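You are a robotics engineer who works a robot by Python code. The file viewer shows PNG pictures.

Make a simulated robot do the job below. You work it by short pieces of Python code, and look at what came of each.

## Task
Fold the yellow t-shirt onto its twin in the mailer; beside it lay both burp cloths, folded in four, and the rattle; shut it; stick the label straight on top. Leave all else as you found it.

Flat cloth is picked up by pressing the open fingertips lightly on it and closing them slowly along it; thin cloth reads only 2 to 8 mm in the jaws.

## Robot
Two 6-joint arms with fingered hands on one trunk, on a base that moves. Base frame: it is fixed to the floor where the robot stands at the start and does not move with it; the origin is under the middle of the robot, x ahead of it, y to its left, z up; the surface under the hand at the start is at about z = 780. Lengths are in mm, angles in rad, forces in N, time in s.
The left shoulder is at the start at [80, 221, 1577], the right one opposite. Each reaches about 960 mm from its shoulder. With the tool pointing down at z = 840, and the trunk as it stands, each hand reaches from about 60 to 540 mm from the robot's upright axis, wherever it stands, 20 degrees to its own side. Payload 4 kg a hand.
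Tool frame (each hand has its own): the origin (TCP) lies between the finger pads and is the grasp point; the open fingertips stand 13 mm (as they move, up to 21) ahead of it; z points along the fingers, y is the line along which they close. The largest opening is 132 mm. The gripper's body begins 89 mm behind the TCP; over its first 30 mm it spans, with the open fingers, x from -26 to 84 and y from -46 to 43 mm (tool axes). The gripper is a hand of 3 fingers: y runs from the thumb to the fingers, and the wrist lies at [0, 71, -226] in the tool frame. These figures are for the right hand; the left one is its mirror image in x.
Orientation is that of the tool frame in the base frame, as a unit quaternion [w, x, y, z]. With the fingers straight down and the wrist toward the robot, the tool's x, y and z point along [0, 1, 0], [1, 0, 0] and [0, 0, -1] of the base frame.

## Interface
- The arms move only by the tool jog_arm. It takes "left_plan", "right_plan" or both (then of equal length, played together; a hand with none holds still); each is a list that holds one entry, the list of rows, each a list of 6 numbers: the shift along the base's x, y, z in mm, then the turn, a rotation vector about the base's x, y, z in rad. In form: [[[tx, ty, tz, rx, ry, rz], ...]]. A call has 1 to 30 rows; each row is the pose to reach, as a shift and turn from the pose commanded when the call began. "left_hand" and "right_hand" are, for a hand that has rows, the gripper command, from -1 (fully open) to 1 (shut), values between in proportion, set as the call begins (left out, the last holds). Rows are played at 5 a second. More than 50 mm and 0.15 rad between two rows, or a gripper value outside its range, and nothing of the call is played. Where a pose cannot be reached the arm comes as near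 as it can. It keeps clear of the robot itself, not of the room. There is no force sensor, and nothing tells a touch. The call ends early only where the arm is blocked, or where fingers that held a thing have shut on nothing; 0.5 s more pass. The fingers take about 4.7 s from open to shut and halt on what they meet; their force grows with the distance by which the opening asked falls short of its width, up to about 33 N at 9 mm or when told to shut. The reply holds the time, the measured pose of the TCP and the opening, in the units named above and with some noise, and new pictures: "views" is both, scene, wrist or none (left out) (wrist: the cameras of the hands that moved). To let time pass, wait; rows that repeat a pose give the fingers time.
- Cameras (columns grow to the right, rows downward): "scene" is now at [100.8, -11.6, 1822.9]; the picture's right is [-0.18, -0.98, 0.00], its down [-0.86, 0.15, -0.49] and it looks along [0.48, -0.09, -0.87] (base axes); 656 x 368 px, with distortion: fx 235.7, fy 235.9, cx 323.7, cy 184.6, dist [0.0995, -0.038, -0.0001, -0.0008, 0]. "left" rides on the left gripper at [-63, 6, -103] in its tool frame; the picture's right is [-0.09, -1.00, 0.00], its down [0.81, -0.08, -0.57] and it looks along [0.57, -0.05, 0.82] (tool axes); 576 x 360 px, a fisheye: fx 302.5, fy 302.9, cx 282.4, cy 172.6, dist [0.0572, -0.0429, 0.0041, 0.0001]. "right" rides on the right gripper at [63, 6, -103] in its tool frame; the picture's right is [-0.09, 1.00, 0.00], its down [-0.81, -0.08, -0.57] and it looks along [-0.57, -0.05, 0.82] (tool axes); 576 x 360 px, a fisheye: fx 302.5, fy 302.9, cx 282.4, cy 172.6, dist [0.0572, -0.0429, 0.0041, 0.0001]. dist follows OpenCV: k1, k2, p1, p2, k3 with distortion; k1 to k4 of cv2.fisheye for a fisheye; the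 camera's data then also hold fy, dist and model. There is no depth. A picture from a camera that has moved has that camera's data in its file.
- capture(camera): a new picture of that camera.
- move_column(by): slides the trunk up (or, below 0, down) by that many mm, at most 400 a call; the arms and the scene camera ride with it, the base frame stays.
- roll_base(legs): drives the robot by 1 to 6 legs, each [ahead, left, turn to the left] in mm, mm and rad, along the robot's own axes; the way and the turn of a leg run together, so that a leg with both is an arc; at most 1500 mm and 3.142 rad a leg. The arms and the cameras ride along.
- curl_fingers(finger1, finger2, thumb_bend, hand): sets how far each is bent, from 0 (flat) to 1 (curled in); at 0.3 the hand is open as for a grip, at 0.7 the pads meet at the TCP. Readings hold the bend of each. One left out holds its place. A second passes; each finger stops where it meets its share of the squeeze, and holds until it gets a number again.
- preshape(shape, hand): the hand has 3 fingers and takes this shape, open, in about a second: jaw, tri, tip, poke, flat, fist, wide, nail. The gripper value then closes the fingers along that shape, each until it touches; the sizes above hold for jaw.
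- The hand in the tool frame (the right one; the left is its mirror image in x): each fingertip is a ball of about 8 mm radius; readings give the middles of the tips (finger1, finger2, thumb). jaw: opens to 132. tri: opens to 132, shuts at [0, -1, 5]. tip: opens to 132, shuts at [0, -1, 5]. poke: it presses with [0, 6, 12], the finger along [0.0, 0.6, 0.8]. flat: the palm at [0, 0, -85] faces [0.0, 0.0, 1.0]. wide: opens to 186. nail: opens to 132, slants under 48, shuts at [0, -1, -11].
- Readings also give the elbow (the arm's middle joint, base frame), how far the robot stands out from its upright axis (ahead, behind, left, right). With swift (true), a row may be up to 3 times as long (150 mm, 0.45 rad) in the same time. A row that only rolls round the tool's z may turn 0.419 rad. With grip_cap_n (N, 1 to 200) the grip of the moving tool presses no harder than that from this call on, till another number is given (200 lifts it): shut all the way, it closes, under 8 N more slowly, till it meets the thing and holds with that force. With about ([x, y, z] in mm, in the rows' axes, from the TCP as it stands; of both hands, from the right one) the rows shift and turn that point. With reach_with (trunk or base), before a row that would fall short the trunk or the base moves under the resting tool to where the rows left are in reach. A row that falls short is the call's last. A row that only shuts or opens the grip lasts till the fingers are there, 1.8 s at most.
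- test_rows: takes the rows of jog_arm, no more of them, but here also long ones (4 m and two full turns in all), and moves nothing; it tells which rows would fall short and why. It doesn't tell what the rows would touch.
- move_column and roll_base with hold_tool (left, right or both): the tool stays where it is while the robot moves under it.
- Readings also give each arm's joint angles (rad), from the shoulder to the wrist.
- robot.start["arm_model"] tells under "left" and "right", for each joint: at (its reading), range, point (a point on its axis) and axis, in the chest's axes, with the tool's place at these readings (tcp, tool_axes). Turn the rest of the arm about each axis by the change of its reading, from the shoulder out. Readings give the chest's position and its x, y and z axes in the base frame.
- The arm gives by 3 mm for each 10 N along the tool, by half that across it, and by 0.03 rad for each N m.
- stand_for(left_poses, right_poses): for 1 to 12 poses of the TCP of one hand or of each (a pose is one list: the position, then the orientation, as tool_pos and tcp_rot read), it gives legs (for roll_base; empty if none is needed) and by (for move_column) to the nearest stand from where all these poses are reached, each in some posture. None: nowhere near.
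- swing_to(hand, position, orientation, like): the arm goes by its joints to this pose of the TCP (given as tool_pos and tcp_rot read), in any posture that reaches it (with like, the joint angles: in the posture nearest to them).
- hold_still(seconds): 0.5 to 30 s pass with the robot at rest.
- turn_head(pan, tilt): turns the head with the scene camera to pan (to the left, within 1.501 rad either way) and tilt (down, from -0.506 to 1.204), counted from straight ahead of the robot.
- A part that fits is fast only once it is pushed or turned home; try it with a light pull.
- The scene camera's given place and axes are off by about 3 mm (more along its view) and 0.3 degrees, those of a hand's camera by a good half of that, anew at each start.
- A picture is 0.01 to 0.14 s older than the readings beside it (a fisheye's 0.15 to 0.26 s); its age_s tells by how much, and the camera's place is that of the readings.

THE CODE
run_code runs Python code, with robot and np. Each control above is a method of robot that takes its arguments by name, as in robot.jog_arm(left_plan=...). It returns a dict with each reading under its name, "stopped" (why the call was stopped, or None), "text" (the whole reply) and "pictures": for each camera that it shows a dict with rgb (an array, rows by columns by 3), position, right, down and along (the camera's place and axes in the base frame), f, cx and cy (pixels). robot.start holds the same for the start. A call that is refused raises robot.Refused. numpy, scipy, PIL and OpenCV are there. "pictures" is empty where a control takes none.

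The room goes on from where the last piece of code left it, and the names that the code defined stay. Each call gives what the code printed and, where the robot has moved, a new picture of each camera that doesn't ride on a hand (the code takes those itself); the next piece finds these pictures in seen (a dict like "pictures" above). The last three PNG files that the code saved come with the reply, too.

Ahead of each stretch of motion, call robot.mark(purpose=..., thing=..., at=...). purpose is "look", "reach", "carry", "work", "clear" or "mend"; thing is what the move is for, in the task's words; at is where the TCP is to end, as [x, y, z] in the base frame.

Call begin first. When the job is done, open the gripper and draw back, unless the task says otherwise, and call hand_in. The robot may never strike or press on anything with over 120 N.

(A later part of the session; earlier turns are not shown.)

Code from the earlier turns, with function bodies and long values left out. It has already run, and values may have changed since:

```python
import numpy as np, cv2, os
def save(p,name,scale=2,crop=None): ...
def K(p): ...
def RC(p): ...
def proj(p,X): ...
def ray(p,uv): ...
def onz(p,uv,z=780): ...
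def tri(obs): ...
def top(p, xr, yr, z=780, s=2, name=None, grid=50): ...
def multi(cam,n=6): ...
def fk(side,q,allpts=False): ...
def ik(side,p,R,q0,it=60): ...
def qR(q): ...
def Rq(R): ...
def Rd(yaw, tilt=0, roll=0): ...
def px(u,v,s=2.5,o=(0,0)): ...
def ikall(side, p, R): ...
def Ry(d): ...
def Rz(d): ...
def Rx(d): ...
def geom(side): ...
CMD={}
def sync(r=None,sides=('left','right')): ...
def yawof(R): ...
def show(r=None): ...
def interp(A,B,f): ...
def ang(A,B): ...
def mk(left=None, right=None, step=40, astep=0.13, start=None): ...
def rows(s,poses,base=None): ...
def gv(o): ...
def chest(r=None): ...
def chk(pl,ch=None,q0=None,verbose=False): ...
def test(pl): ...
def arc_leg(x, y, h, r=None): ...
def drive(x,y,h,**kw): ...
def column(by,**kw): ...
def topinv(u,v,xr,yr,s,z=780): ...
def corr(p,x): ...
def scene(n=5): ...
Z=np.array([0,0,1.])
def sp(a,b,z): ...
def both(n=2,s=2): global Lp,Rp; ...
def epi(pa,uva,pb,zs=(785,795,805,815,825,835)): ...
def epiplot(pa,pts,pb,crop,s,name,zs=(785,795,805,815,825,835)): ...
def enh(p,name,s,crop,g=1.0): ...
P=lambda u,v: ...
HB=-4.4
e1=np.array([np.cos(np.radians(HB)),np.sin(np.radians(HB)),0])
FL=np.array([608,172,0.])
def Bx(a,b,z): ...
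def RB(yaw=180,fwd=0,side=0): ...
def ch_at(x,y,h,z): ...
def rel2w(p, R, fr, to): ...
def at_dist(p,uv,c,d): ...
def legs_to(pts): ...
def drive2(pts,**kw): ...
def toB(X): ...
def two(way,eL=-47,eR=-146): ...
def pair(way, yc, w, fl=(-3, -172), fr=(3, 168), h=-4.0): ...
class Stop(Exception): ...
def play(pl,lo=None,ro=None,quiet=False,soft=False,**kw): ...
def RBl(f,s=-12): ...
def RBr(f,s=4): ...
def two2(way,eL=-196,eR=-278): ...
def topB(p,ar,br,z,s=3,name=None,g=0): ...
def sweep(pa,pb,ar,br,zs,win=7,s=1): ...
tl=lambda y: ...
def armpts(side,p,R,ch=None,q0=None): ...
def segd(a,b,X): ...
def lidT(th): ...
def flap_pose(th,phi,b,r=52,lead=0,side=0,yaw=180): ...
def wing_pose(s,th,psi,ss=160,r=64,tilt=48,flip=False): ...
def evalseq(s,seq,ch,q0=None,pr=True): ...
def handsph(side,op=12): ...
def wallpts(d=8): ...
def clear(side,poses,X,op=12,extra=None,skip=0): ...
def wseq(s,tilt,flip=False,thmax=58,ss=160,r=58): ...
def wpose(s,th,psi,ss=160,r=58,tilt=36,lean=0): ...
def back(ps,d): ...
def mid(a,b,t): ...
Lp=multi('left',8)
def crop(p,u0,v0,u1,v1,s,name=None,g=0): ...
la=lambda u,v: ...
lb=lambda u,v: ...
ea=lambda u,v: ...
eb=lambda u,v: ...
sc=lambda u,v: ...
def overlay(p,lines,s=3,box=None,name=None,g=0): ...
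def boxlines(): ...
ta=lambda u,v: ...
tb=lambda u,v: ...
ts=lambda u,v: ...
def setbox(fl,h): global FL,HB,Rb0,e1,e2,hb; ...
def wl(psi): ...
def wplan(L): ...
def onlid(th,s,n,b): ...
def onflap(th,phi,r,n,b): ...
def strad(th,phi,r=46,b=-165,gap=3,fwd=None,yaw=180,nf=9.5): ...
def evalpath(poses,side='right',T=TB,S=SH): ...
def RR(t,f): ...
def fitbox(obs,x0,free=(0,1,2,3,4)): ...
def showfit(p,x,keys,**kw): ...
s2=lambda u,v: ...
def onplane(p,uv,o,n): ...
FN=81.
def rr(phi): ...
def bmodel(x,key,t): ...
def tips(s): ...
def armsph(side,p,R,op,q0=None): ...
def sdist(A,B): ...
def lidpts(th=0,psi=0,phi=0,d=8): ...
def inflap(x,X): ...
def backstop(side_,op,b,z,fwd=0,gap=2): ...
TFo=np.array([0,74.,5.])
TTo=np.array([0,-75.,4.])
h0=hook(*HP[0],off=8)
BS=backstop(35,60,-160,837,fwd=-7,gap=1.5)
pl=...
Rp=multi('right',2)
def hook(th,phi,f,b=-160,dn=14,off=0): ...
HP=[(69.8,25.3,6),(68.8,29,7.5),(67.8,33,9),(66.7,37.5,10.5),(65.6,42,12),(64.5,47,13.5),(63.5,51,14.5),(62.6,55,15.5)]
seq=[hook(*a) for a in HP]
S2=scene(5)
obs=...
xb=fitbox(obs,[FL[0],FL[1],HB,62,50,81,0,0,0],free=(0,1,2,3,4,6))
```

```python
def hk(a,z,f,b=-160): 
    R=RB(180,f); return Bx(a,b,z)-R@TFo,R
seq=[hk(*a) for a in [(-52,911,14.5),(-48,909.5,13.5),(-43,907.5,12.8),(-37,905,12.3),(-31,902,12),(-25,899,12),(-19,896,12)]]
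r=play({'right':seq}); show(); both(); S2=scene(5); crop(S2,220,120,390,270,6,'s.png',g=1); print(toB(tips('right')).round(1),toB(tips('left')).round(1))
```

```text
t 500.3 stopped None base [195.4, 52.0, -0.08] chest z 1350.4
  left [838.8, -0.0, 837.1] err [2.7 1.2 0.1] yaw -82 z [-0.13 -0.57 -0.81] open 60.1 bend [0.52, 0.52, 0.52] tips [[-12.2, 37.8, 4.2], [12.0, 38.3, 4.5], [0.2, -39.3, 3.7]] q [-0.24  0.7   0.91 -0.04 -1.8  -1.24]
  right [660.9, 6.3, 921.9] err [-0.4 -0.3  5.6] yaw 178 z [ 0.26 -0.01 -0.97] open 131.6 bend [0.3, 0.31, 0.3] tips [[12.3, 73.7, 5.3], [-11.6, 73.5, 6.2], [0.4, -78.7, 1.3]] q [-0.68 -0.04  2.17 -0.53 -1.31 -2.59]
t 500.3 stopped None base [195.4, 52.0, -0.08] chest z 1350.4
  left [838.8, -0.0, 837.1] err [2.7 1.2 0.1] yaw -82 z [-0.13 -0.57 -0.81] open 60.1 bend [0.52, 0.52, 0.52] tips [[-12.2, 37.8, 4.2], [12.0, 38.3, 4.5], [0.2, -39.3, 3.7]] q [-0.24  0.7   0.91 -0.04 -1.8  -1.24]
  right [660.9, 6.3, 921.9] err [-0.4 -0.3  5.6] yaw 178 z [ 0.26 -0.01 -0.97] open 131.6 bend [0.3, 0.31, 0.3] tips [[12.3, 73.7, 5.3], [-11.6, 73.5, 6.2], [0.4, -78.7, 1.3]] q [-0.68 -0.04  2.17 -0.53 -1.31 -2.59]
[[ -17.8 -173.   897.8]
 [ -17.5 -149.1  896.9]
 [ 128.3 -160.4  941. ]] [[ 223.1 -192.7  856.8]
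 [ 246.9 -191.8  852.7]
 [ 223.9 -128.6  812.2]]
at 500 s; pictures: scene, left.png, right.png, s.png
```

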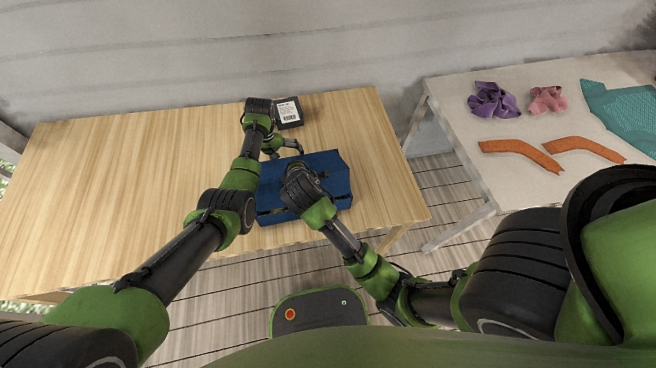

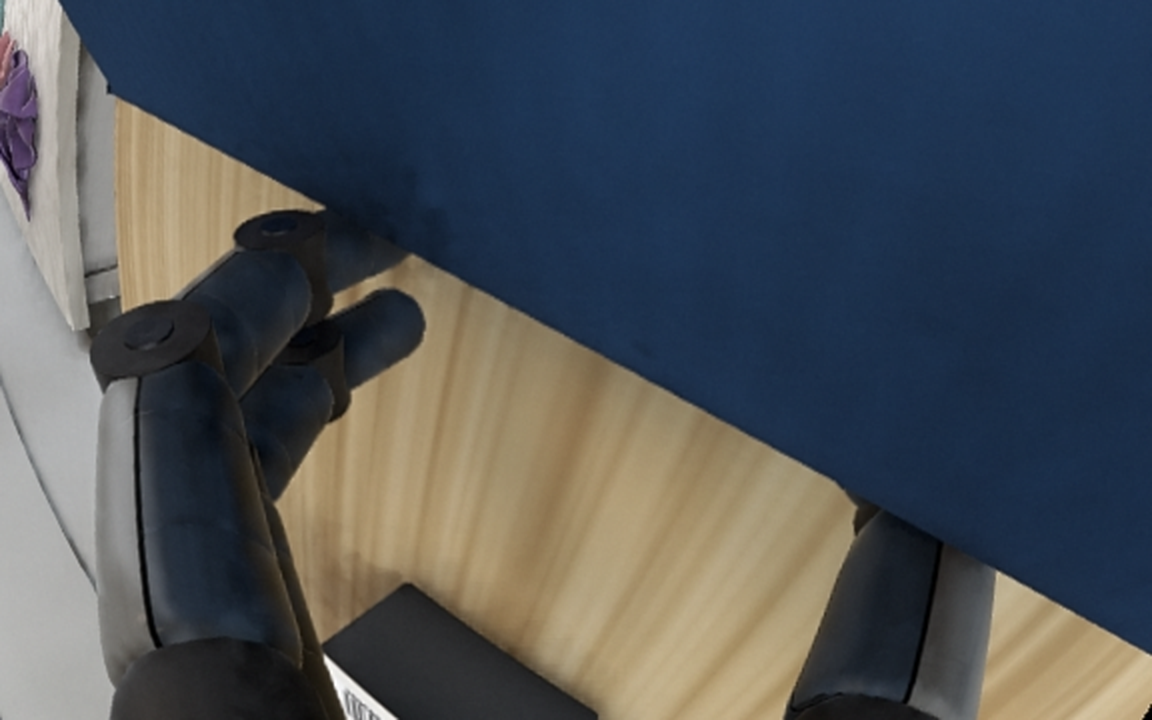

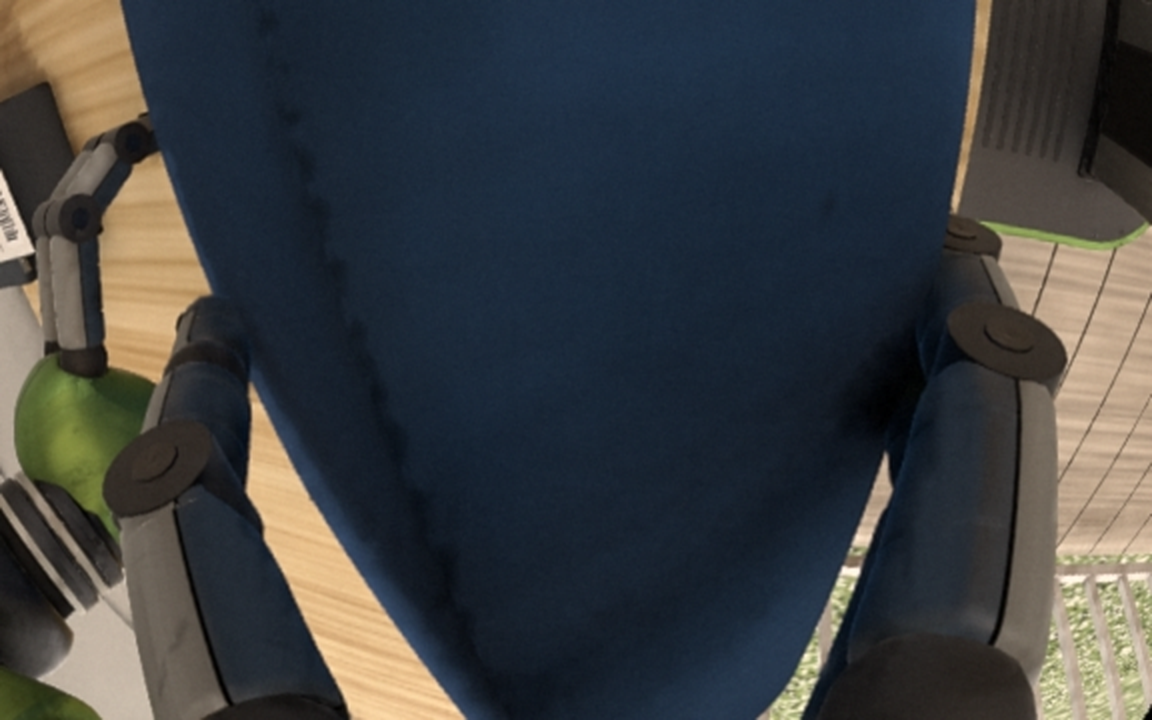

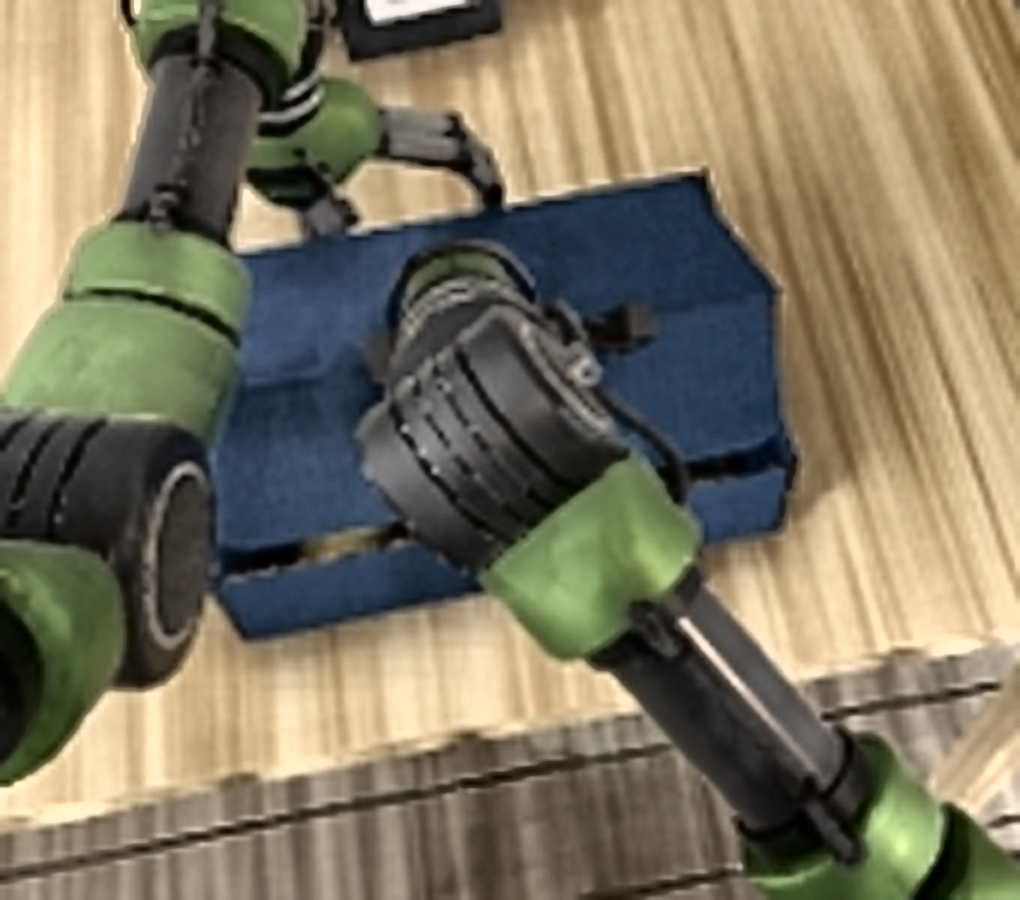

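```python
obs=[(Rp,'crease',P(122,5)),(Rp,'crease',P(214,290)),(Rp,'crease',P(310,495)),(Rp,'crease',P(465,715)),(Rp,'tip',P(975,20)),(Rp,'tip',P(953,200)),(Rp,'tip',P(865,510)),
 (S2,'hinge',s2(270,251)),(S2,'hinge',s2(690,173)),(S2,'crease',s2(250,380)),(S2,'crease',s2(760,293)),(S2,'lidR',s2(765,272)),(S2,'wR',s2(793,450)),(S2,'fbot',s2(330,625)),(S2,'fbot',s2(760,537)),(S2,'tip',s2(260,547)),(S2,'tip',s2(730,454)),
 (Lp,'hinge',P(135,102)),(Lp,'hinge',P(500,299)),(Lp,'hinge',P(720,417)),(Lp,'hinge',P(1140,650)),(Lp,'lidR',P(62,5)),(Lp,'lidR',P(100,66))]
xb=fitbox(obs[4:],[FL[0],FL[1],HB,56,75,81,0,0,0],free=(0,1,2,3,4,6))
for k in ('bbot','crease','tip'): print(k,toB(bmodel(xb,k,0)).round(1),toB(bmodel(xb,k,1)).round(1))
print(inflap(xb,tips('right')))
showfit(Rp,xb,['hinge','crease','tip','lidL'],s=2,name='right.png',g=1);
```

```text
fit [619.97 168.    -2.6   53.76  81.37  81.     1.55   0.     0.  ] res [ 0.3 -0.  -0.3 -1.8  2.2  1.3 -1.5  0.5  0.3 -1.1 -1.  -0.1  0.2  0.2
  0.8  0.7  0.9 -0.5 -0.5]
bbot [[214.8  -0.8 782.6]] [[ 214.6 -331.3  782.6]]
crease [[ 48.  -15.7 992. ]] [[  47.8 -315.7  992. ]]
tip [[-11.1 -40.6 934.5]] [[ -11.2 -290.6  934.5]]
(array([[-113.4, -172.4,  203.3],
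       [-113.9, -148.5,  202.6],
       [   7.8, -159.6,  111. ]]), array([[ -19.7, -172.4,  111.7],
       [ -20.5, -148.5,  112.1],
       [ -92.8, -159.6,  -22. ]]))
at 500 s; pictures: right.png
```

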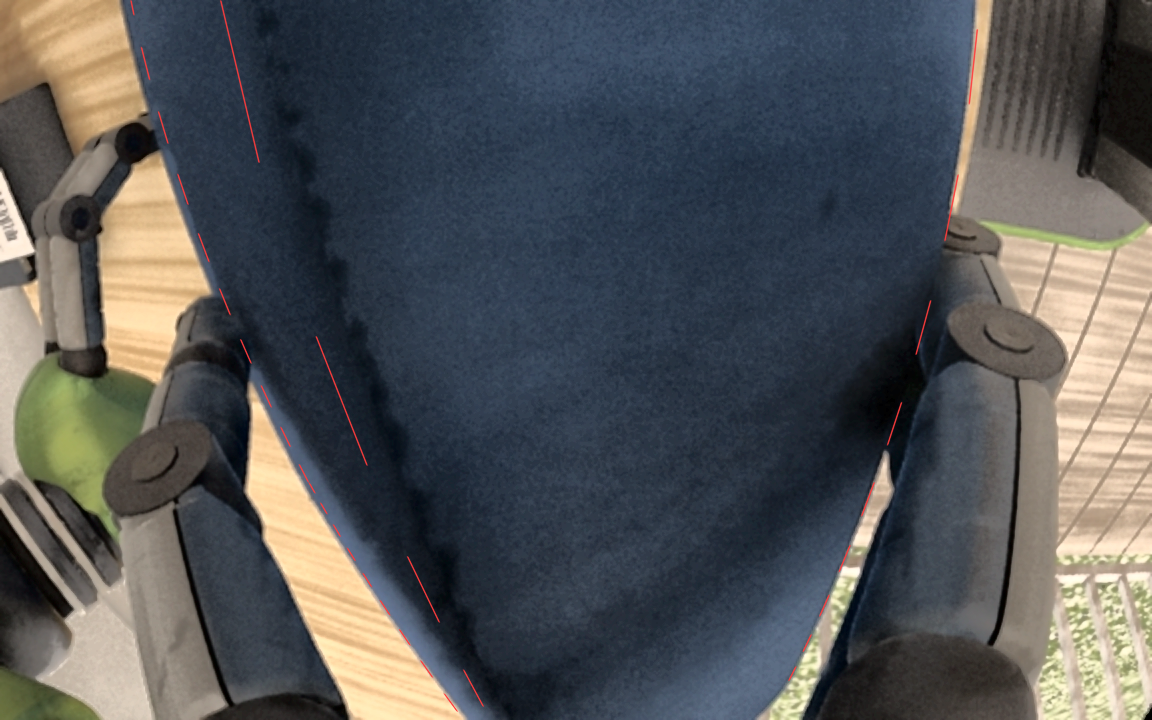

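```python
CT=np.array([0,57.3,-27.9])
def hc(a,z,f,b=-160):
    R=RB(180,f); return Bx(a,b,z)-R@CT,R
seq=[hc(*a) for a in [(-11,931.5,16),(-9,931.5,19.5),(-5.5,929.5,22.5),(-1,927,25),(4,924.5,27.5),(9,922,29.5),(13,920.3,31),(16,919,32)]]
print([toB(p+R@TFo).round(0).tolist()[0] for p,R in seq]); chk({'right':seq})
r=play({'right':seq}); show(); both(); S2=scene(5); crop(S2,220,120,390,270,6,'s.png',g=1); print(toB(tips('right')).round(1),toB(tips('left')).round(1))
```

```text
[[-18.0, -160.0, 895.0], [-14.0, -160.0, 895.0], [-8.0, -160.0, 893.0], [-2.0, -160.0, 890.0], [4.0, -160.0, 888.0], [11.0, -160.0, 885.0], [16.0, -160.0, 884.0], [19.0, -160.0, 882.0]]
right n 8 bad rows [] qmin [-0.72 -0.13  2.12 -0.8  -1.29 -2.58] qmax [-0.68 -0.04  2.16 -0.54 -0.99 -2.38]
t 502.6 stopped None base [195.3, 52.0, -0.08] chest z 1350.3
  left [837.2, -0.1, 836.8] err [ 1.1  1.1 -0.2] yaw -82 z [-0.13 -0.57 -0.81] open 60.1 bend [0.52, 0.52, 0.52] tips [[-12.2, 37.8, 4.2], [12.0, 38.3, 4.5], [0.2, -39.3, 3.7]] q [-0.24  0.69  0.92 -0.04 -1.8  -1.24]
  right [687.0, 5.1, 925.6] err [-1.3 -0.3 -0.1] yaw 178 z [ 0.53 -0.02 -0.85] open 132.0 bend [0.3, 0.29, 0.3] tips [[12.3, 73.7, 5.3], [-12.4, 74.9, 5.4], [-0.4, -75.5, 4.3]] q [-0.73 -0.14  2.14 -0.8  -1.   -2.38]
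t 502.6 stopped None base [195.3, 52.0, -0.08] chest z 1350.3
  left [837.2, -0.1, 836.8] err [ 1.1  1.1 -0.2] yaw -82 z [-0.13 -0.57 -0.81] open 60.1 bend [0.52, 0.52, 0.52] tips [[-12.2, 37.8, 4.2], [12.0, 38.3, 4.5], [0.2, -39.3, 3.7]] q [-0.24  0.69  0.92 -0.04 -1.8  -1.24]
  right [687.0, 5.1, 925.6] err [-1.3 -0.3 -0.1] yaw 178 z [ 0.53 -0.02 -0.85] open 132.0 bend [0.3, 0.29, 0.3] tips [[12.3, 73.7, 5.3], [-12.4, 74.9, 5.4], [-0.4, -75.5, 4.3]] q [-0.73 -0.14  2.14 -0.8  -1.   -2.38]
[[  18.5 -173.   882. ]
 [  17.4 -148.3  881.3]
 [ 144.4 -159.6  962. ]] [[ 221.6 -192.9  856.5]
 [ 245.4 -191.9  852.4]
 [ 222.2 -128.8  811.9]]
at 503 s; pictures: scene, left.png, right.png, s.png
```

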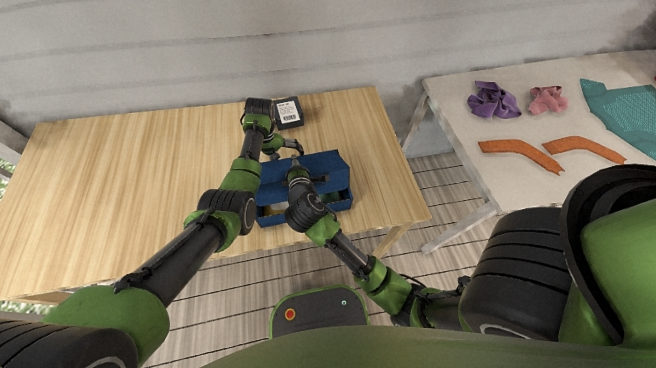

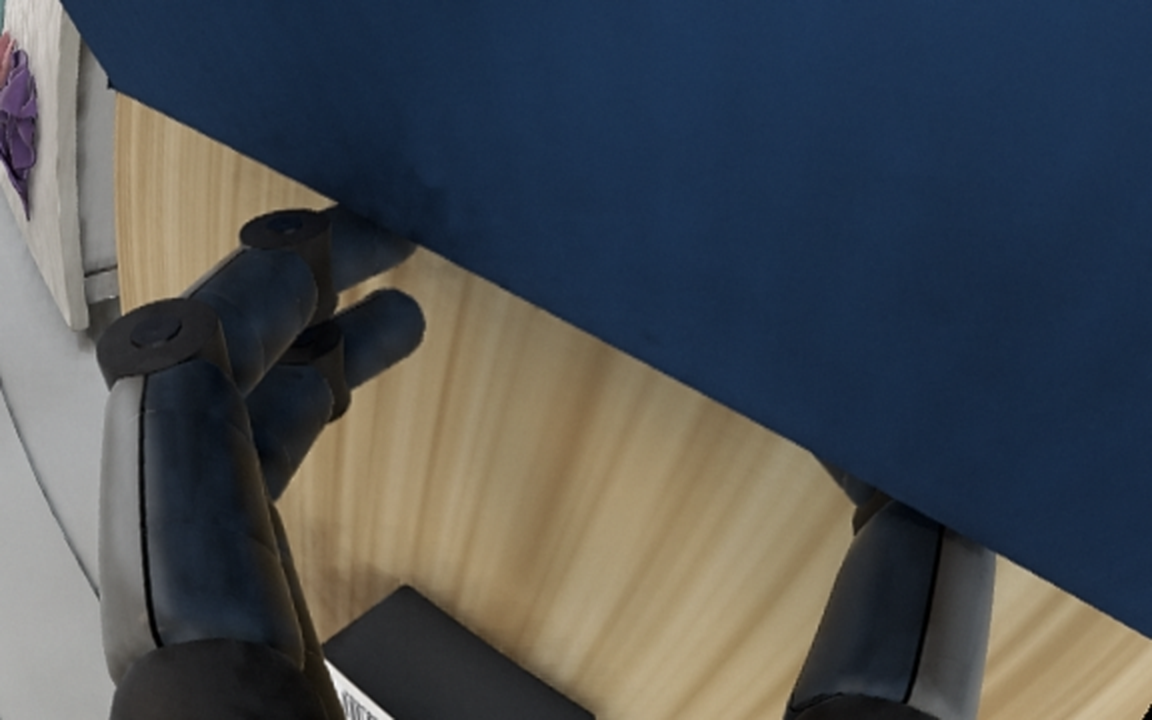

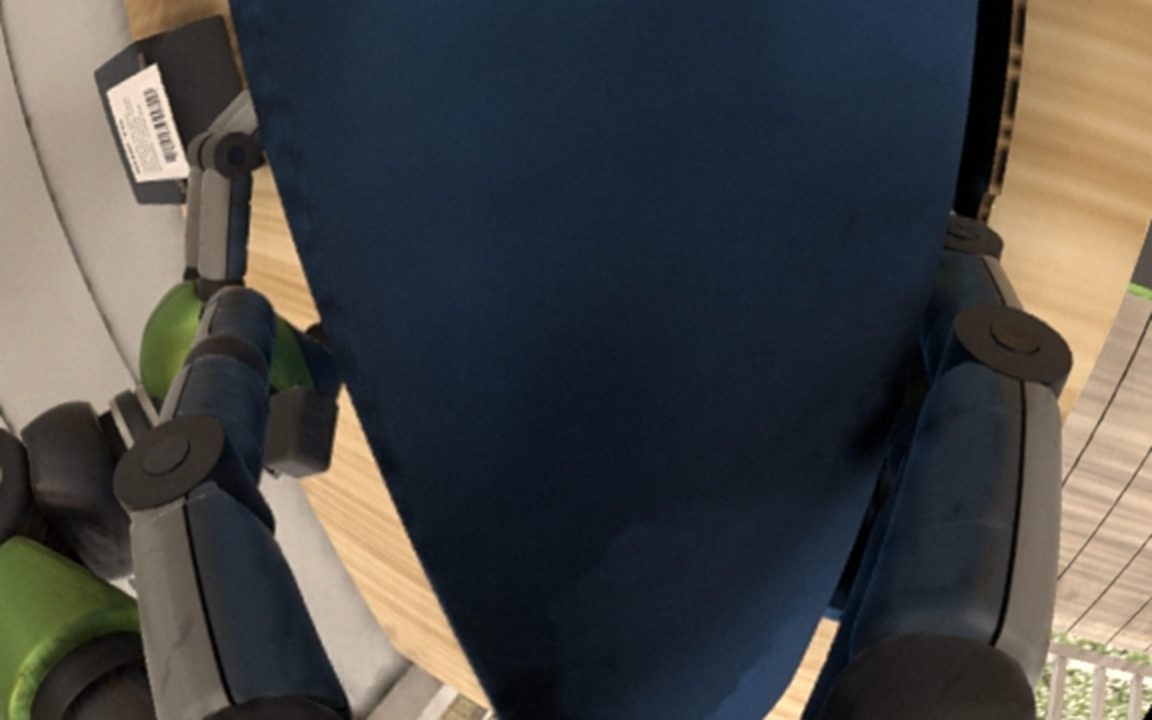

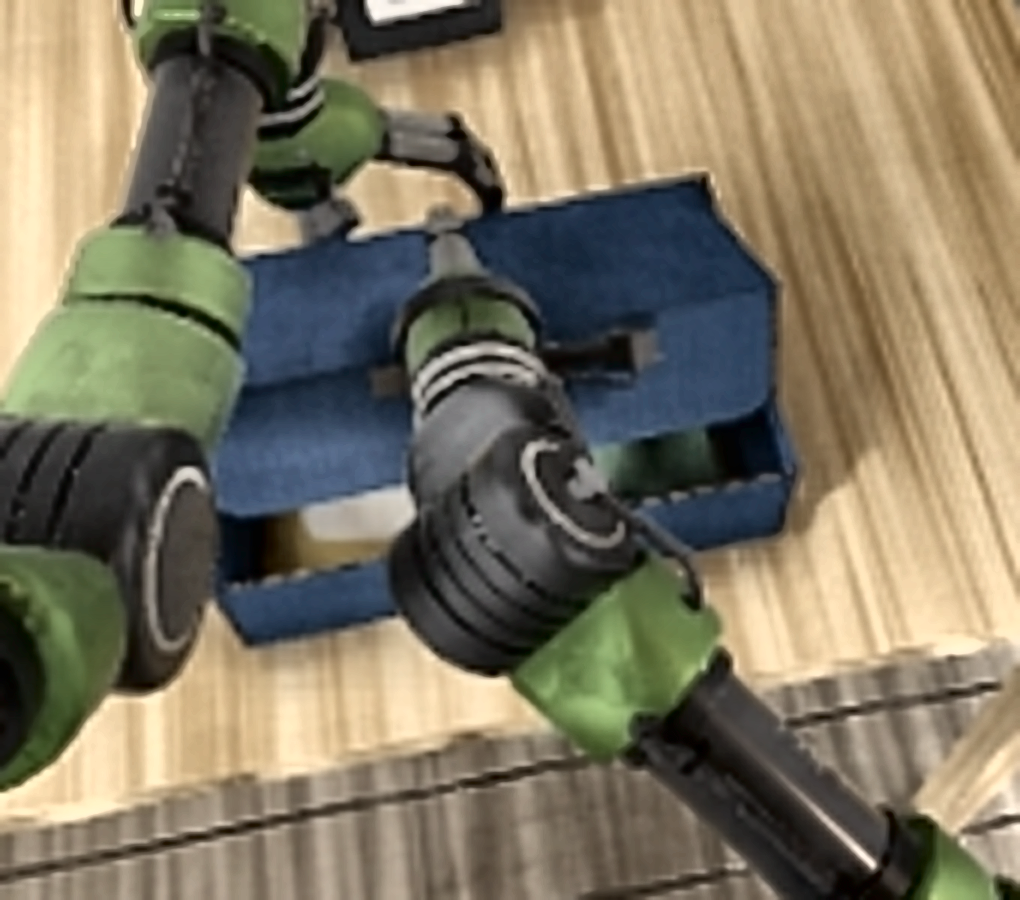

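```python
obs=[(Rp,'crease',P(230,5)),(Rp,'crease',P(317,300)),(Rp,'crease',P(400,520)),(Rp,'crease',P(495,712)),(Rp,'tip',P(976,20)),(Rp,'tip',P(953,200)),(Rp,'ftop',P(1019,20)),(Rp,'ftop',P(987,200)),
 (S2,'hinge',s2(270,255)),(S2,'hinge',s2(690,177)),(S2,'crease',s2(260,384)),(S2,'crease',s2(760,290)),(S2,'lidR',s2(765,268)),(S2,'wR',s2(793,455)),(S2,'fbot',s2(330,630)),(S2,'fbot',s2(760,540)),(S2,'tip',s2(300,508)),(S2,'tip',s2(700,428)),
 (Lp,'hinge',P(135,98)),(Lp,'hinge',P(500,288)),(Lp,'hinge',P(720,402)),(Lp,'hinge',P(1140,636)),(Lp,'lidR',P(62,5)),(Lp,'lidR',P(100,64))]
xb=fitbox(obs,[FL[0],FL[1],HB,54,100,81,0,0,0],free=(0,1,2,3,4,6))
for k in ('bbot','ftop','crease','tip'): print(k,toB(bmodel(xb,k,0)).round(1),toB(bmodel(xb,k,1)).round(1))
```

```text
fit [616.59 168.02  -2.24  53.07 104.62  81.     0.91   0.     0.  ] res [ 0.1 -0.1  0.1 -0.1 -0.3 -0.4 -0.2  1.1 -1.4  1.1 -0.8 -0.6  1.5  1.2
 -0.8 -1.2  0.5  0.6 -0.2  0.7  0.5  1.  -0.1 -0.2]
bbot [[211.4   0.4 781.9]] [[ 213.3 -330.   781.9]]
ftop [[  0.4  -0.8 868.4]] [[   2.3 -331.3  868.4]]
crease [[ 46.2 -15.5 993.4]] [[  48.  -315.5  993.4]]
tip [[ 13.3 -40.7 917.8]] [[  14.8 -290.7  917.8]]
at 503 s; pictures: none, as the robot has not moved
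```

```python
setbox((616.6,168),-2.25)
OPS=80.; TF=np.array([0,OPS/2+8,5.]); TT=np.array([0,-OPS/2-8,4.])
sA=[hc(*a) for a in [(10,921,31),(2,925,29),(-6,930,27),(-14,936,25),(-22,942,22)]]
st0=strad(53,83,52,b=-161,nf=16,fwd=9)[:2]
print(toB(st0[0]+st0[1]@TF).round(1),toB(st0[0]+st0[1]@TT).round(1),strad(53,83,52,b=-161)[2])
# with the hand still wide open: lift the fingertips above the edge
up=hk(-34,958,12,b=-161)
pl={'right':sA+mk(right=[hk(-36,925,18),up],step=14,start={'right':sA[-1]})['right']}
print([c[0] for c in clear('right',pl['right'][4:],lidpts(53,90,83),132)],toB(up[0]),toB(st0[0])); chk(pl)
robot.mark(purpose='reach',thing="outer face of the mailer's front flap",at=st0[0].round().tolist())
r=play(pl); show(); both(); S2=scene(5); crop(S2,220,120,390,270,6,'s.png',g=1); print(toB(tips('right')).round(1))
```

```text
[[  -2.7 -161.   965.2]] [[  92.  -161.   981.2]] 3.4000000000006168
[7, 9, 11, 16, 25] [[  37.3 -161.   978.3]] [[  44.  -161.   977.6]]
right n 9 bad rows [] qmin [-0.73 -0.13  2.14 -0.78 -1.53 -2.7 ] qmax [-0.67  0.05  2.27 -0.48 -1.01 -2.4 ]
t 505.0 stopped None base [195.3, 52.0, -0.08] chest z 1350.3
  left [836.8, -0.1, 836.6] err [ 0.7  1.1 -0.4] yaw -82 z [-0.13 -0.57 -0.81] open 59.6 bend [0.52, 0.52, 0.52] tips [[-12.2, 37.8, 4.2], [12.0, 38.3, 4.5], [0.2, -39.3, 3.7]] q [-0.24  0.69  0.92 -0.04 -1.8  -1.24]
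  right [647.9, 5.7, 977.9] err [ 0.3  0.  -0.4] yaw 178 z [ 0.21 -0.   -0.98] open 131.3 bend [0.3, 0.3, 0.29] tips [[12.3, 73.7, 5.3], [-12.0, 74.0, 4.9], [-0.4, -75.5, 4.3]] q [-0.68  0.04  2.28 -0.49 -1.53 -2.69]
t 505.0 stopped None base [195.3, 52.0, -0.08] chest z 1350.3
  left [836.8, -0.1, 836.6] err [ 0.7  1.1 -0.4] yaw -82 z [-0.13 -0.57 -0.81] open 59.6 bend [0.52, 0.52, 0.52] tips [[-12.2, 37.8, 4.2], [12.0, 38.3, 4.5], [0.2, -39.3, 3.7]] q [-0.24  0.69  0.92 -0.04 -1.8  -1.24]
  right [647.9, 5.7, 977.9] err [ 0.3  0.  -0.4] yaw 178 z [ 0.21 -0.   -0.98] open 131.3 bend [0.3, 0.3, 0.29] tips [[12.3, 73.7, 5.3], [-12.0, 74.0, 4.9], [-0.4, -75.5, 4.3]] q [-0.68  0.04  2.28 -0.49 -1.53 -2.69]
[[ -33.2 -173.4  957.1]
 [ -33.7 -149.1  957.6]
 [ 112.4 -160.4  989.6]]
at 505 s; pictures: scene, left.png, right.png, s.png
```

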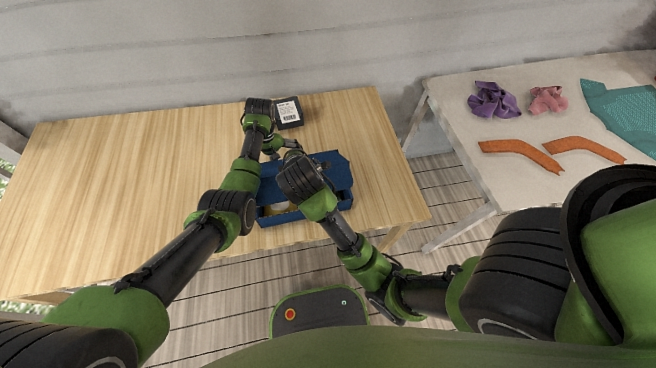

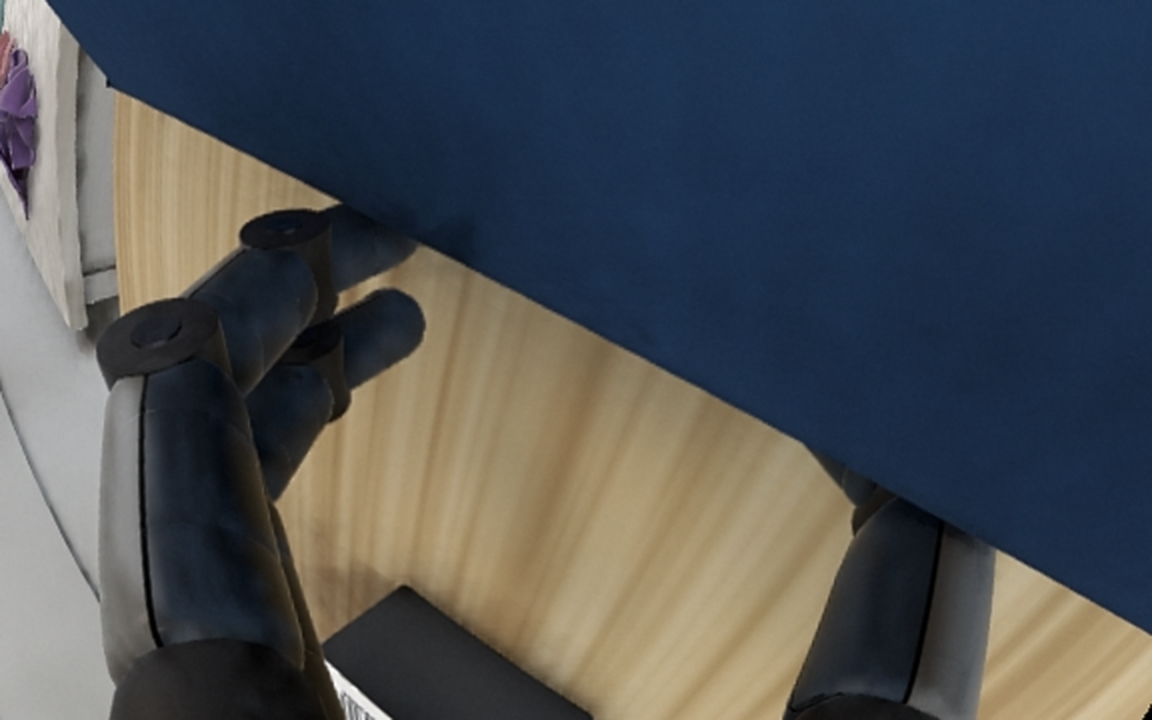

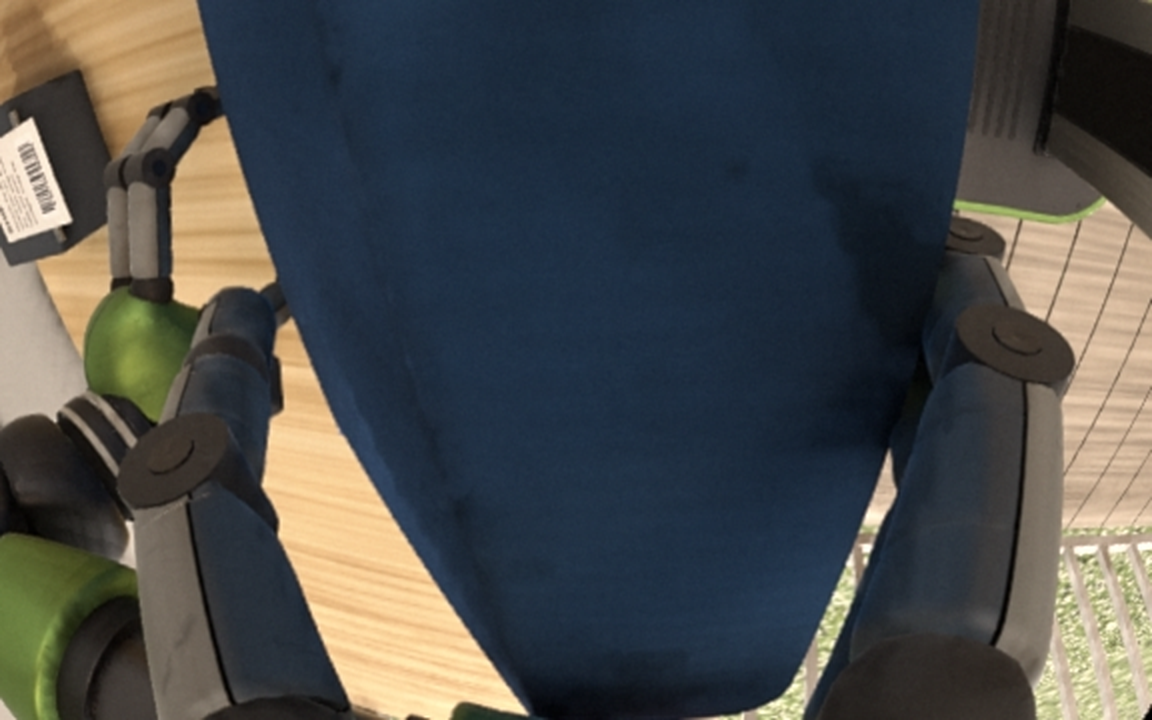

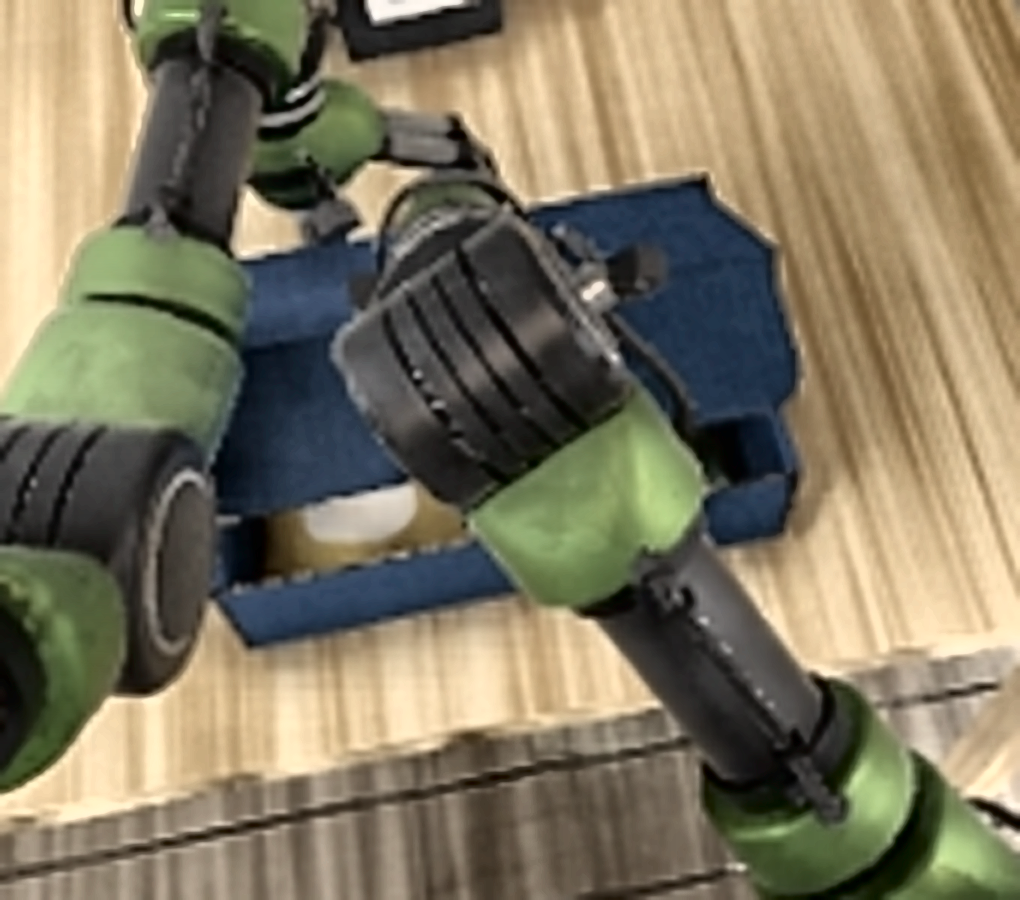

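```python
obs=[(Rp,'hinge',P(198,5)),(Rp,'hinge',P(290,300)),(Rp,'lidL',P(400,530)),(Rp,'lidL',P(520,700)),(Rp,'tip',P(980,20)),(Rp,'tip',P(955,200)),(Rp,'tip',P(865,520)),
 (S2,'hinge',s2(270,256)),(S2,'hinge',s2(690,178)),(S2,'crease',s2(260,346)),(S2,'crease',s2(760,252)),(S2,'lidR',s2(765,238)),(S2,'wR',s2(793,455)),(S2,'fbot',s2(330,632)),(S2,'fbot',s2(760,541)),(S2,'tip',s2(300,506)),(S2,'tip',s2(740,419)),
 (Lp,'hinge',P(135,97)),(Lp,'hinge',P(500,286)),(Lp,'hinge',P(720,399)),(Lp,'hinge',P(1140,630)),(Lp,'lidR',P(48,5)),(Lp,'lidR',P(100,66))]
xb=fitbox(obs,[FL[0],FL[1],HB,48,65,81,0,0,0],free=(0,1,2,3,4,6))
for k in ('bbot','ftop','crease','tip'): print(k,toB(bmodel(xb,k,0)).round(1),toB(bmodel(xb,k,1)).round(1))
p,R=CMD['right']; print((bmodel(xb,'tip',.5)-p)@R,(bmodel(xb,'crease',.5)-p)@R,inflap(xb,tips('right')))
```

```text
fit [614.76 168.09  -2.06  47.65  51.6   81.     1.56   0.     0.  ] res [ 0.7 -1.  -0.6  0.9 -0.1  0.1 -0.3 -0.9  1.  -0.3  0.   2.1  1.4 -0.3
 -1.   0.3 -0.6 -0.2  0.9  0.7  1.  -0.2 -0.8]
bbot [[209.2   0.7 782.6]] [[ 210.2 -329.8  782.6]]
ftop [[ -1.8   0.  869.1]] [[  -0.8 -330.5  869.1]]
crease [[  56.5  -14.8 1008.9]] [[  57.4 -314.8 1008.9]]
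tip [[-24.7 -40.1 996.3]] [[ -23.8 -290.1  996.3]]
[  4.05805873  56.50622371 -30.41291897] [  3.79579491 -25.54727031 -25.90799346] (array([[ -97.6, -173.3,  237.8],
       [ -97.5, -149. ,  238.3],
       [  24.6, -160.8,  152. ]]), array([[ -35.7, -173.3,   96.2],
       [ -35.2, -149. ,   96.5],
       [ -27. , -160.8,  -52.8]]))
at 505 s; pictures: none, as the robot has not moved
```

```python
setbox((615.2,168),-2.1)
pl=mk(right=[hk(-41,958,10,b=-161),hk(-48,975,7,b=-161)],step=8)
r=play(pl); show(); both(); S2=scene(5); crop(S2,220,120,390,270,6,'s.png',g=1); print(toB(tips('right')).round(1))
```

```text
t 506.2 stopped None base [195.4, 52.0, -0.08] chest z 1350.3
  left [836.9, -0.2, 836.4] err [ 0.8  1.  -0.6] yaw -82 z [-0.13 -0.57 -0.81] open 59.6 bend [0.52, 0.52, 0.51] tips [[-12.2, 37.8, 4.2], [12.0, 38.3, 4.5], [0.2, -39.3, 3.7]] q [-0.24  0.69  0.92 -0.04 -1.8  -1.24]
  right [633.9, 5.9, 988.7] err [-0.2 -0.3 -0.3] yaw 178 z [ 0.12  0.   -0.99] open 131.8 bend [0.3, 0.3, 0.29] tips [[12.3, 73.7, 5.3], [-12.0, 74.0, 4.9], [-0.4, -75.5, 4.3]] q [-0.67  0.09  2.3  -0.45 -1.66 -2.72]
t 506.2 stopped None base [195.4, 52.0, -0.08] chest z 1350.3
  left [836.9, -0.2, 836.4] err [ 0.8  1.  -0.6] yaw -82 z [-0.13 -0.57 -0.81] open 59.6 bend [0.52, 0.52, 0.51] tips [[-12.2, 37.8, 4.2], [12.0, 38.3, 4.5], [0.2, -39.3, 3.7]] q [-0.24  0.69  0.92 -0.04 -1.8  -1.24]
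  right [633.9, 5.9, 988.7] err [-0.2 -0.3 -0.3] yaw 178 z [ 0.12  0.   -0.99] open 131.8 bend [0.3, 0.3, 0.29] tips [[12.3, 73.7, 5.3], [-12.0, 74.0, 4.9], [-0.4, -75.5, 4.3]] q [-0.67  0.09  2.3  -0.45 -1.66 -2.72]
[[ -47.9 -173.4  974.2]
 [ -48.2 -149.1  974.7]
 [ 100.1 -161.   993.8]]
at 506 s; pictures: scene, left.png, right.png, s.png
```

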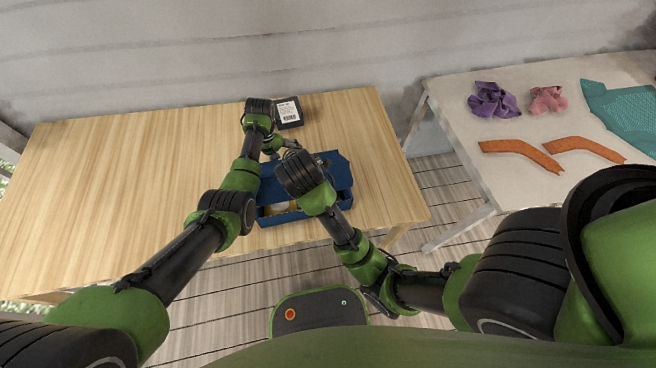

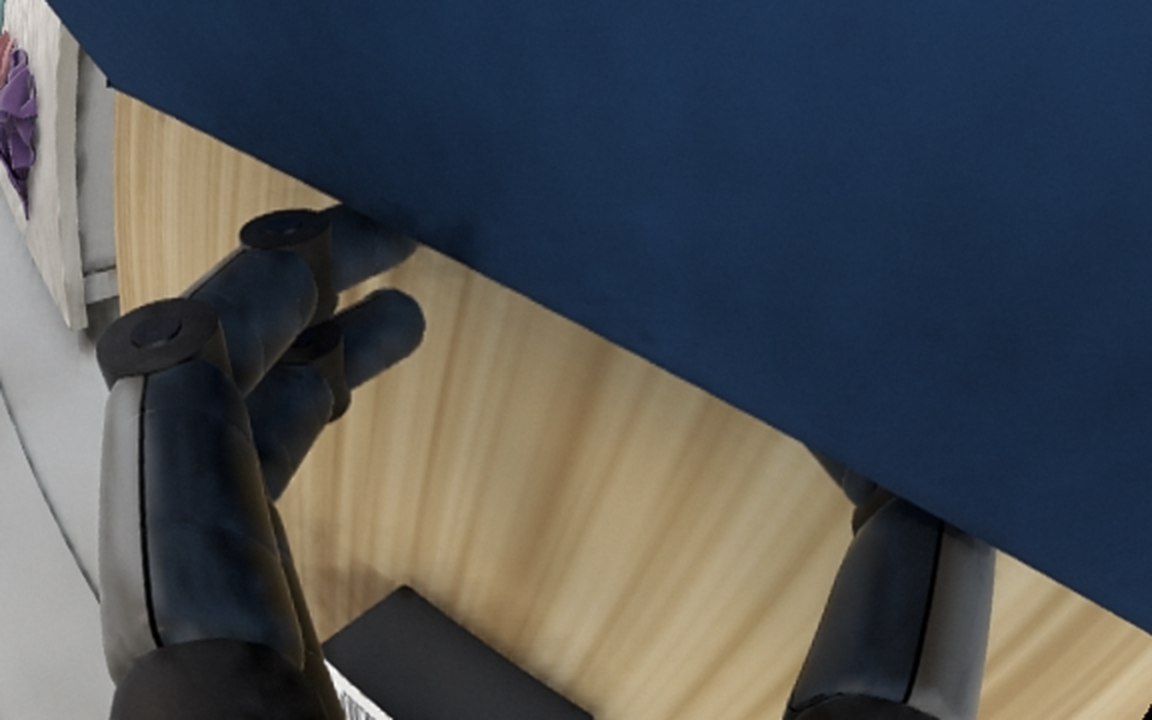

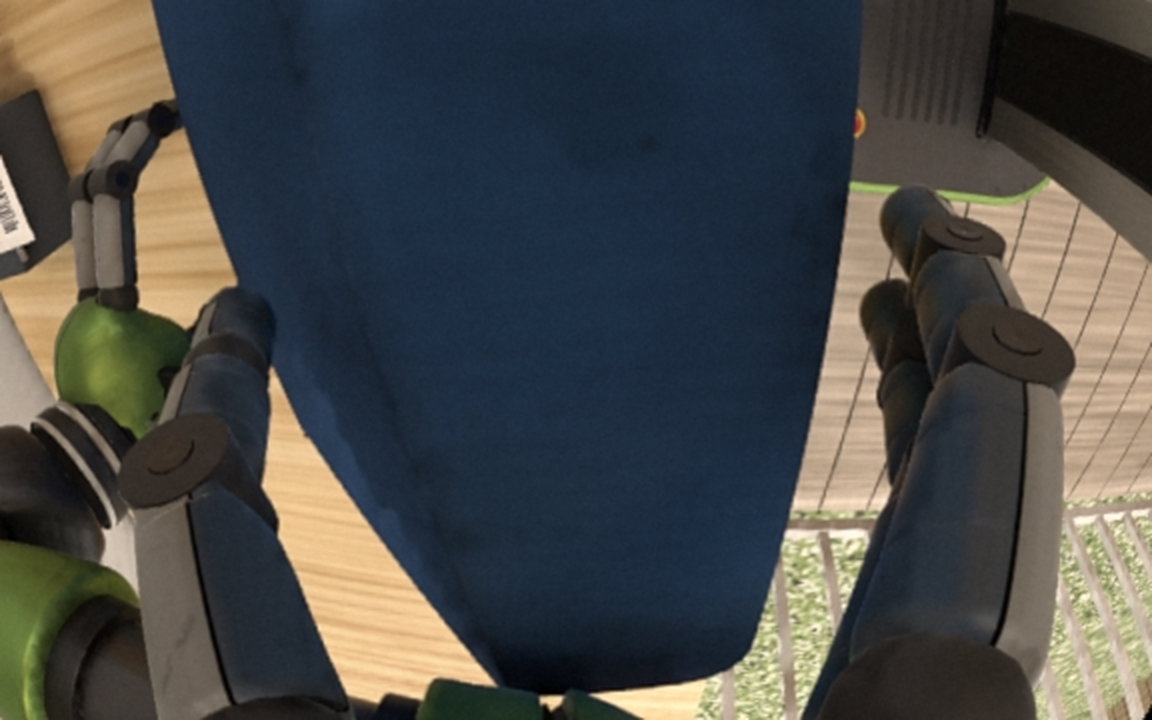

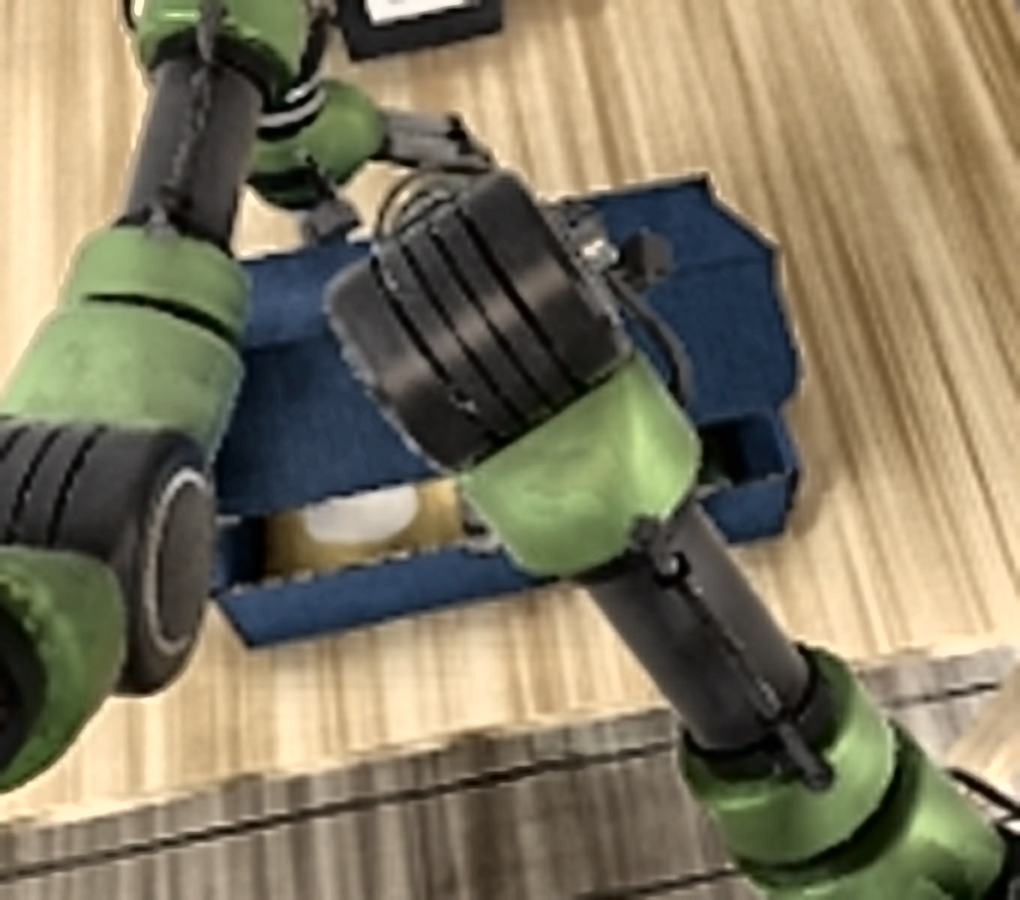

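```python
def sp(th,phi,r_,nf=9.5,gap=3,fmin=4):
    f=max(fmin,strad(th,phi,r_,b=-162,gap=gap,nf=nf)[2]); p,R,_=strad(th,phi,r_,b=-162,nf=nf,fwd=f); return p+Z*1,R
TP=[(47.6,51.6),(48,56),(48.6,61),(49.4,66.5),(50.4,72),(51.5,77.5),(52.8,83),(54.2,88.5),(55.7,94),(57.3,99),(59,103),(61,106),(63,107.5)]
seq=[sp(th,ph,60-9*np.radians(th+ph-99.2)*0.87) for th,ph in TP]
for (th,ph),(p,R) in zip(TP,seq): print(th,ph,toB(p+R@TF).round(0),toB(p+R@TT).round(0),round(np.degrees(np.arcsin(R[:,2]@e1))))
s0=sp(47.6,51.6,60,nf=19)
pl0=mk(right=[hk(-46,1000,5,b=-162),hk(-44,1018,4,b=-162)],step=14); 
pl1=mk(right=[s0],step=3,start={'right':pl0['right'][-1]}); print(len(pl1['right']),toB(pl0['right'][-1][0]),toB(s0[0]))
chk({'right':pl0['right']+pl1['right']+seq})
r=play(pl0,quiet=True)
r=play(pl1,ro=OPS)
robot.mark(purpose='work',thing="front flap of the mailer, tucked inside the front wall",at=sp(73,105,49)[0].round().tolist())
r=play({'right':seq}); both(); S2=scene(5); crop(S2,220,120,390,270,6,'s.png',g=1); print(toB(tips('right')).round(1))
```

```text
47.6 51.6 [[  -3. -162. 1007.]] [[  92. -162. 1015.]] 4
48 56 [[  -4. -162. 1001.]] [[  92. -162. 1009.]] 4
48.6 61 [[  -3. -162.  994.]] [[  92. -162. 1002.]] 4
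49.4 66.5 [[  -3. -162.  986.]] [[  93. -162.  994.]] 4
50.4 72 [[  -2. -162.  977.]] [[  93. -162.  985.]] 4
51.5 77.5 [[  -1. -162.  969.]] [[  94. -162.  977.]] 4
52.8 83 [[   0. -162.  960.]] [[  96. -162.  971.]] 6
54.2 88.5 [[   2. -162.  952.]] [[  97. -162.  965.]] 7
55.7 94 [[   4. -162.  944.]] [[  99. -162.  959.]] 9
57.3 99 [[   6. -162.  936.]] [[ 101. -162.  953.]] 10
59 103 [[   8. -162.  929.]] [[ 102. -162.  948.]] 11
61 106 [[   9. -162.  921.]] [[ 102. -162.  942.]] 12
63 107.5 [[   8. -162.  914.]] [[ 101. -162.  938.]] 14
5 [[  29.5 -162.  1028.1]] [[  42.6 -162.  1024.9]]
right n 22 bad rows [] qmin [-0.65 -0.01  2.17 -0.49 -1.82 -2.8 ] qmax [-0.61  0.24  2.3  -0.38 -1.35 -2.63]
t 509.6 stopped None base [195.4, 52.0, -0.08] chest z 1350.3
  left [836.9, -0.1, 836.6] err [ 0.8  1.1 -0.4] yaw -82 z [-0.13 -0.57 -0.81] open 59.8 bend [0.52, 0.52, 0.52] tips [[-12.2, 37.8, 4.2], [12.0, 38.3, 4.5], [0.2, -39.3, 3.7]] q [-0.24  0.69  0.92 -0.04 -1.81 -1.24]
  right [651.8, 4.3, 1024.5] err [-0.1 -0.2 -0.4] yaw 178 z [ 0.07 -0.   -1.  ] open 81.4 bend [0.46, 0.46, 0.45] tips [[12.4, 46.8, 4.6], [-11.3, 48.5, 6.7], [0.1, -49.4, 5.2]] q [-0.62  0.22  2.28 -0.4  -1.8  -2.8 ]
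t 512.8 stopped None base [195.4, 52.0, -0.08] chest z 1350.3
  left [837.2, -0.4, 836.6] err [ 1.1  0.8 -0.4] yaw -82 z [-0.13 -0.57 -0.81] open 59.6 bend [0.52, 0.52, 0.51] tips [[-12.2, 37.8, 4.2], [12.0, 38.3, 4.5], [0.2, -39.3, 3.7]] q [-0.24  0.69  0.92 -0.04 -1.8  -1.24]
  right [660.9, 4.2, 931.3] err [-2.1  0.1  1.1] yaw 178 z [ 0.23 -0.01 -0.97] open 81.4 bend [0.46, 0.46, 0.44] tips [[11.1, 48.3, 5.2], [-12.0, 48.1, 4.3], [0.1, -49.4, 5.2]] q [-0.66 -0.02  2.18 -0.5  -1.36 -2.63]
[[   5.8 -173.1  915.2]
 [   5.8 -150.   916.1]
 [ 100.9 -162.1  937.6]]
at 513 s; pictures: scene, left.png, right.png, s.png
```

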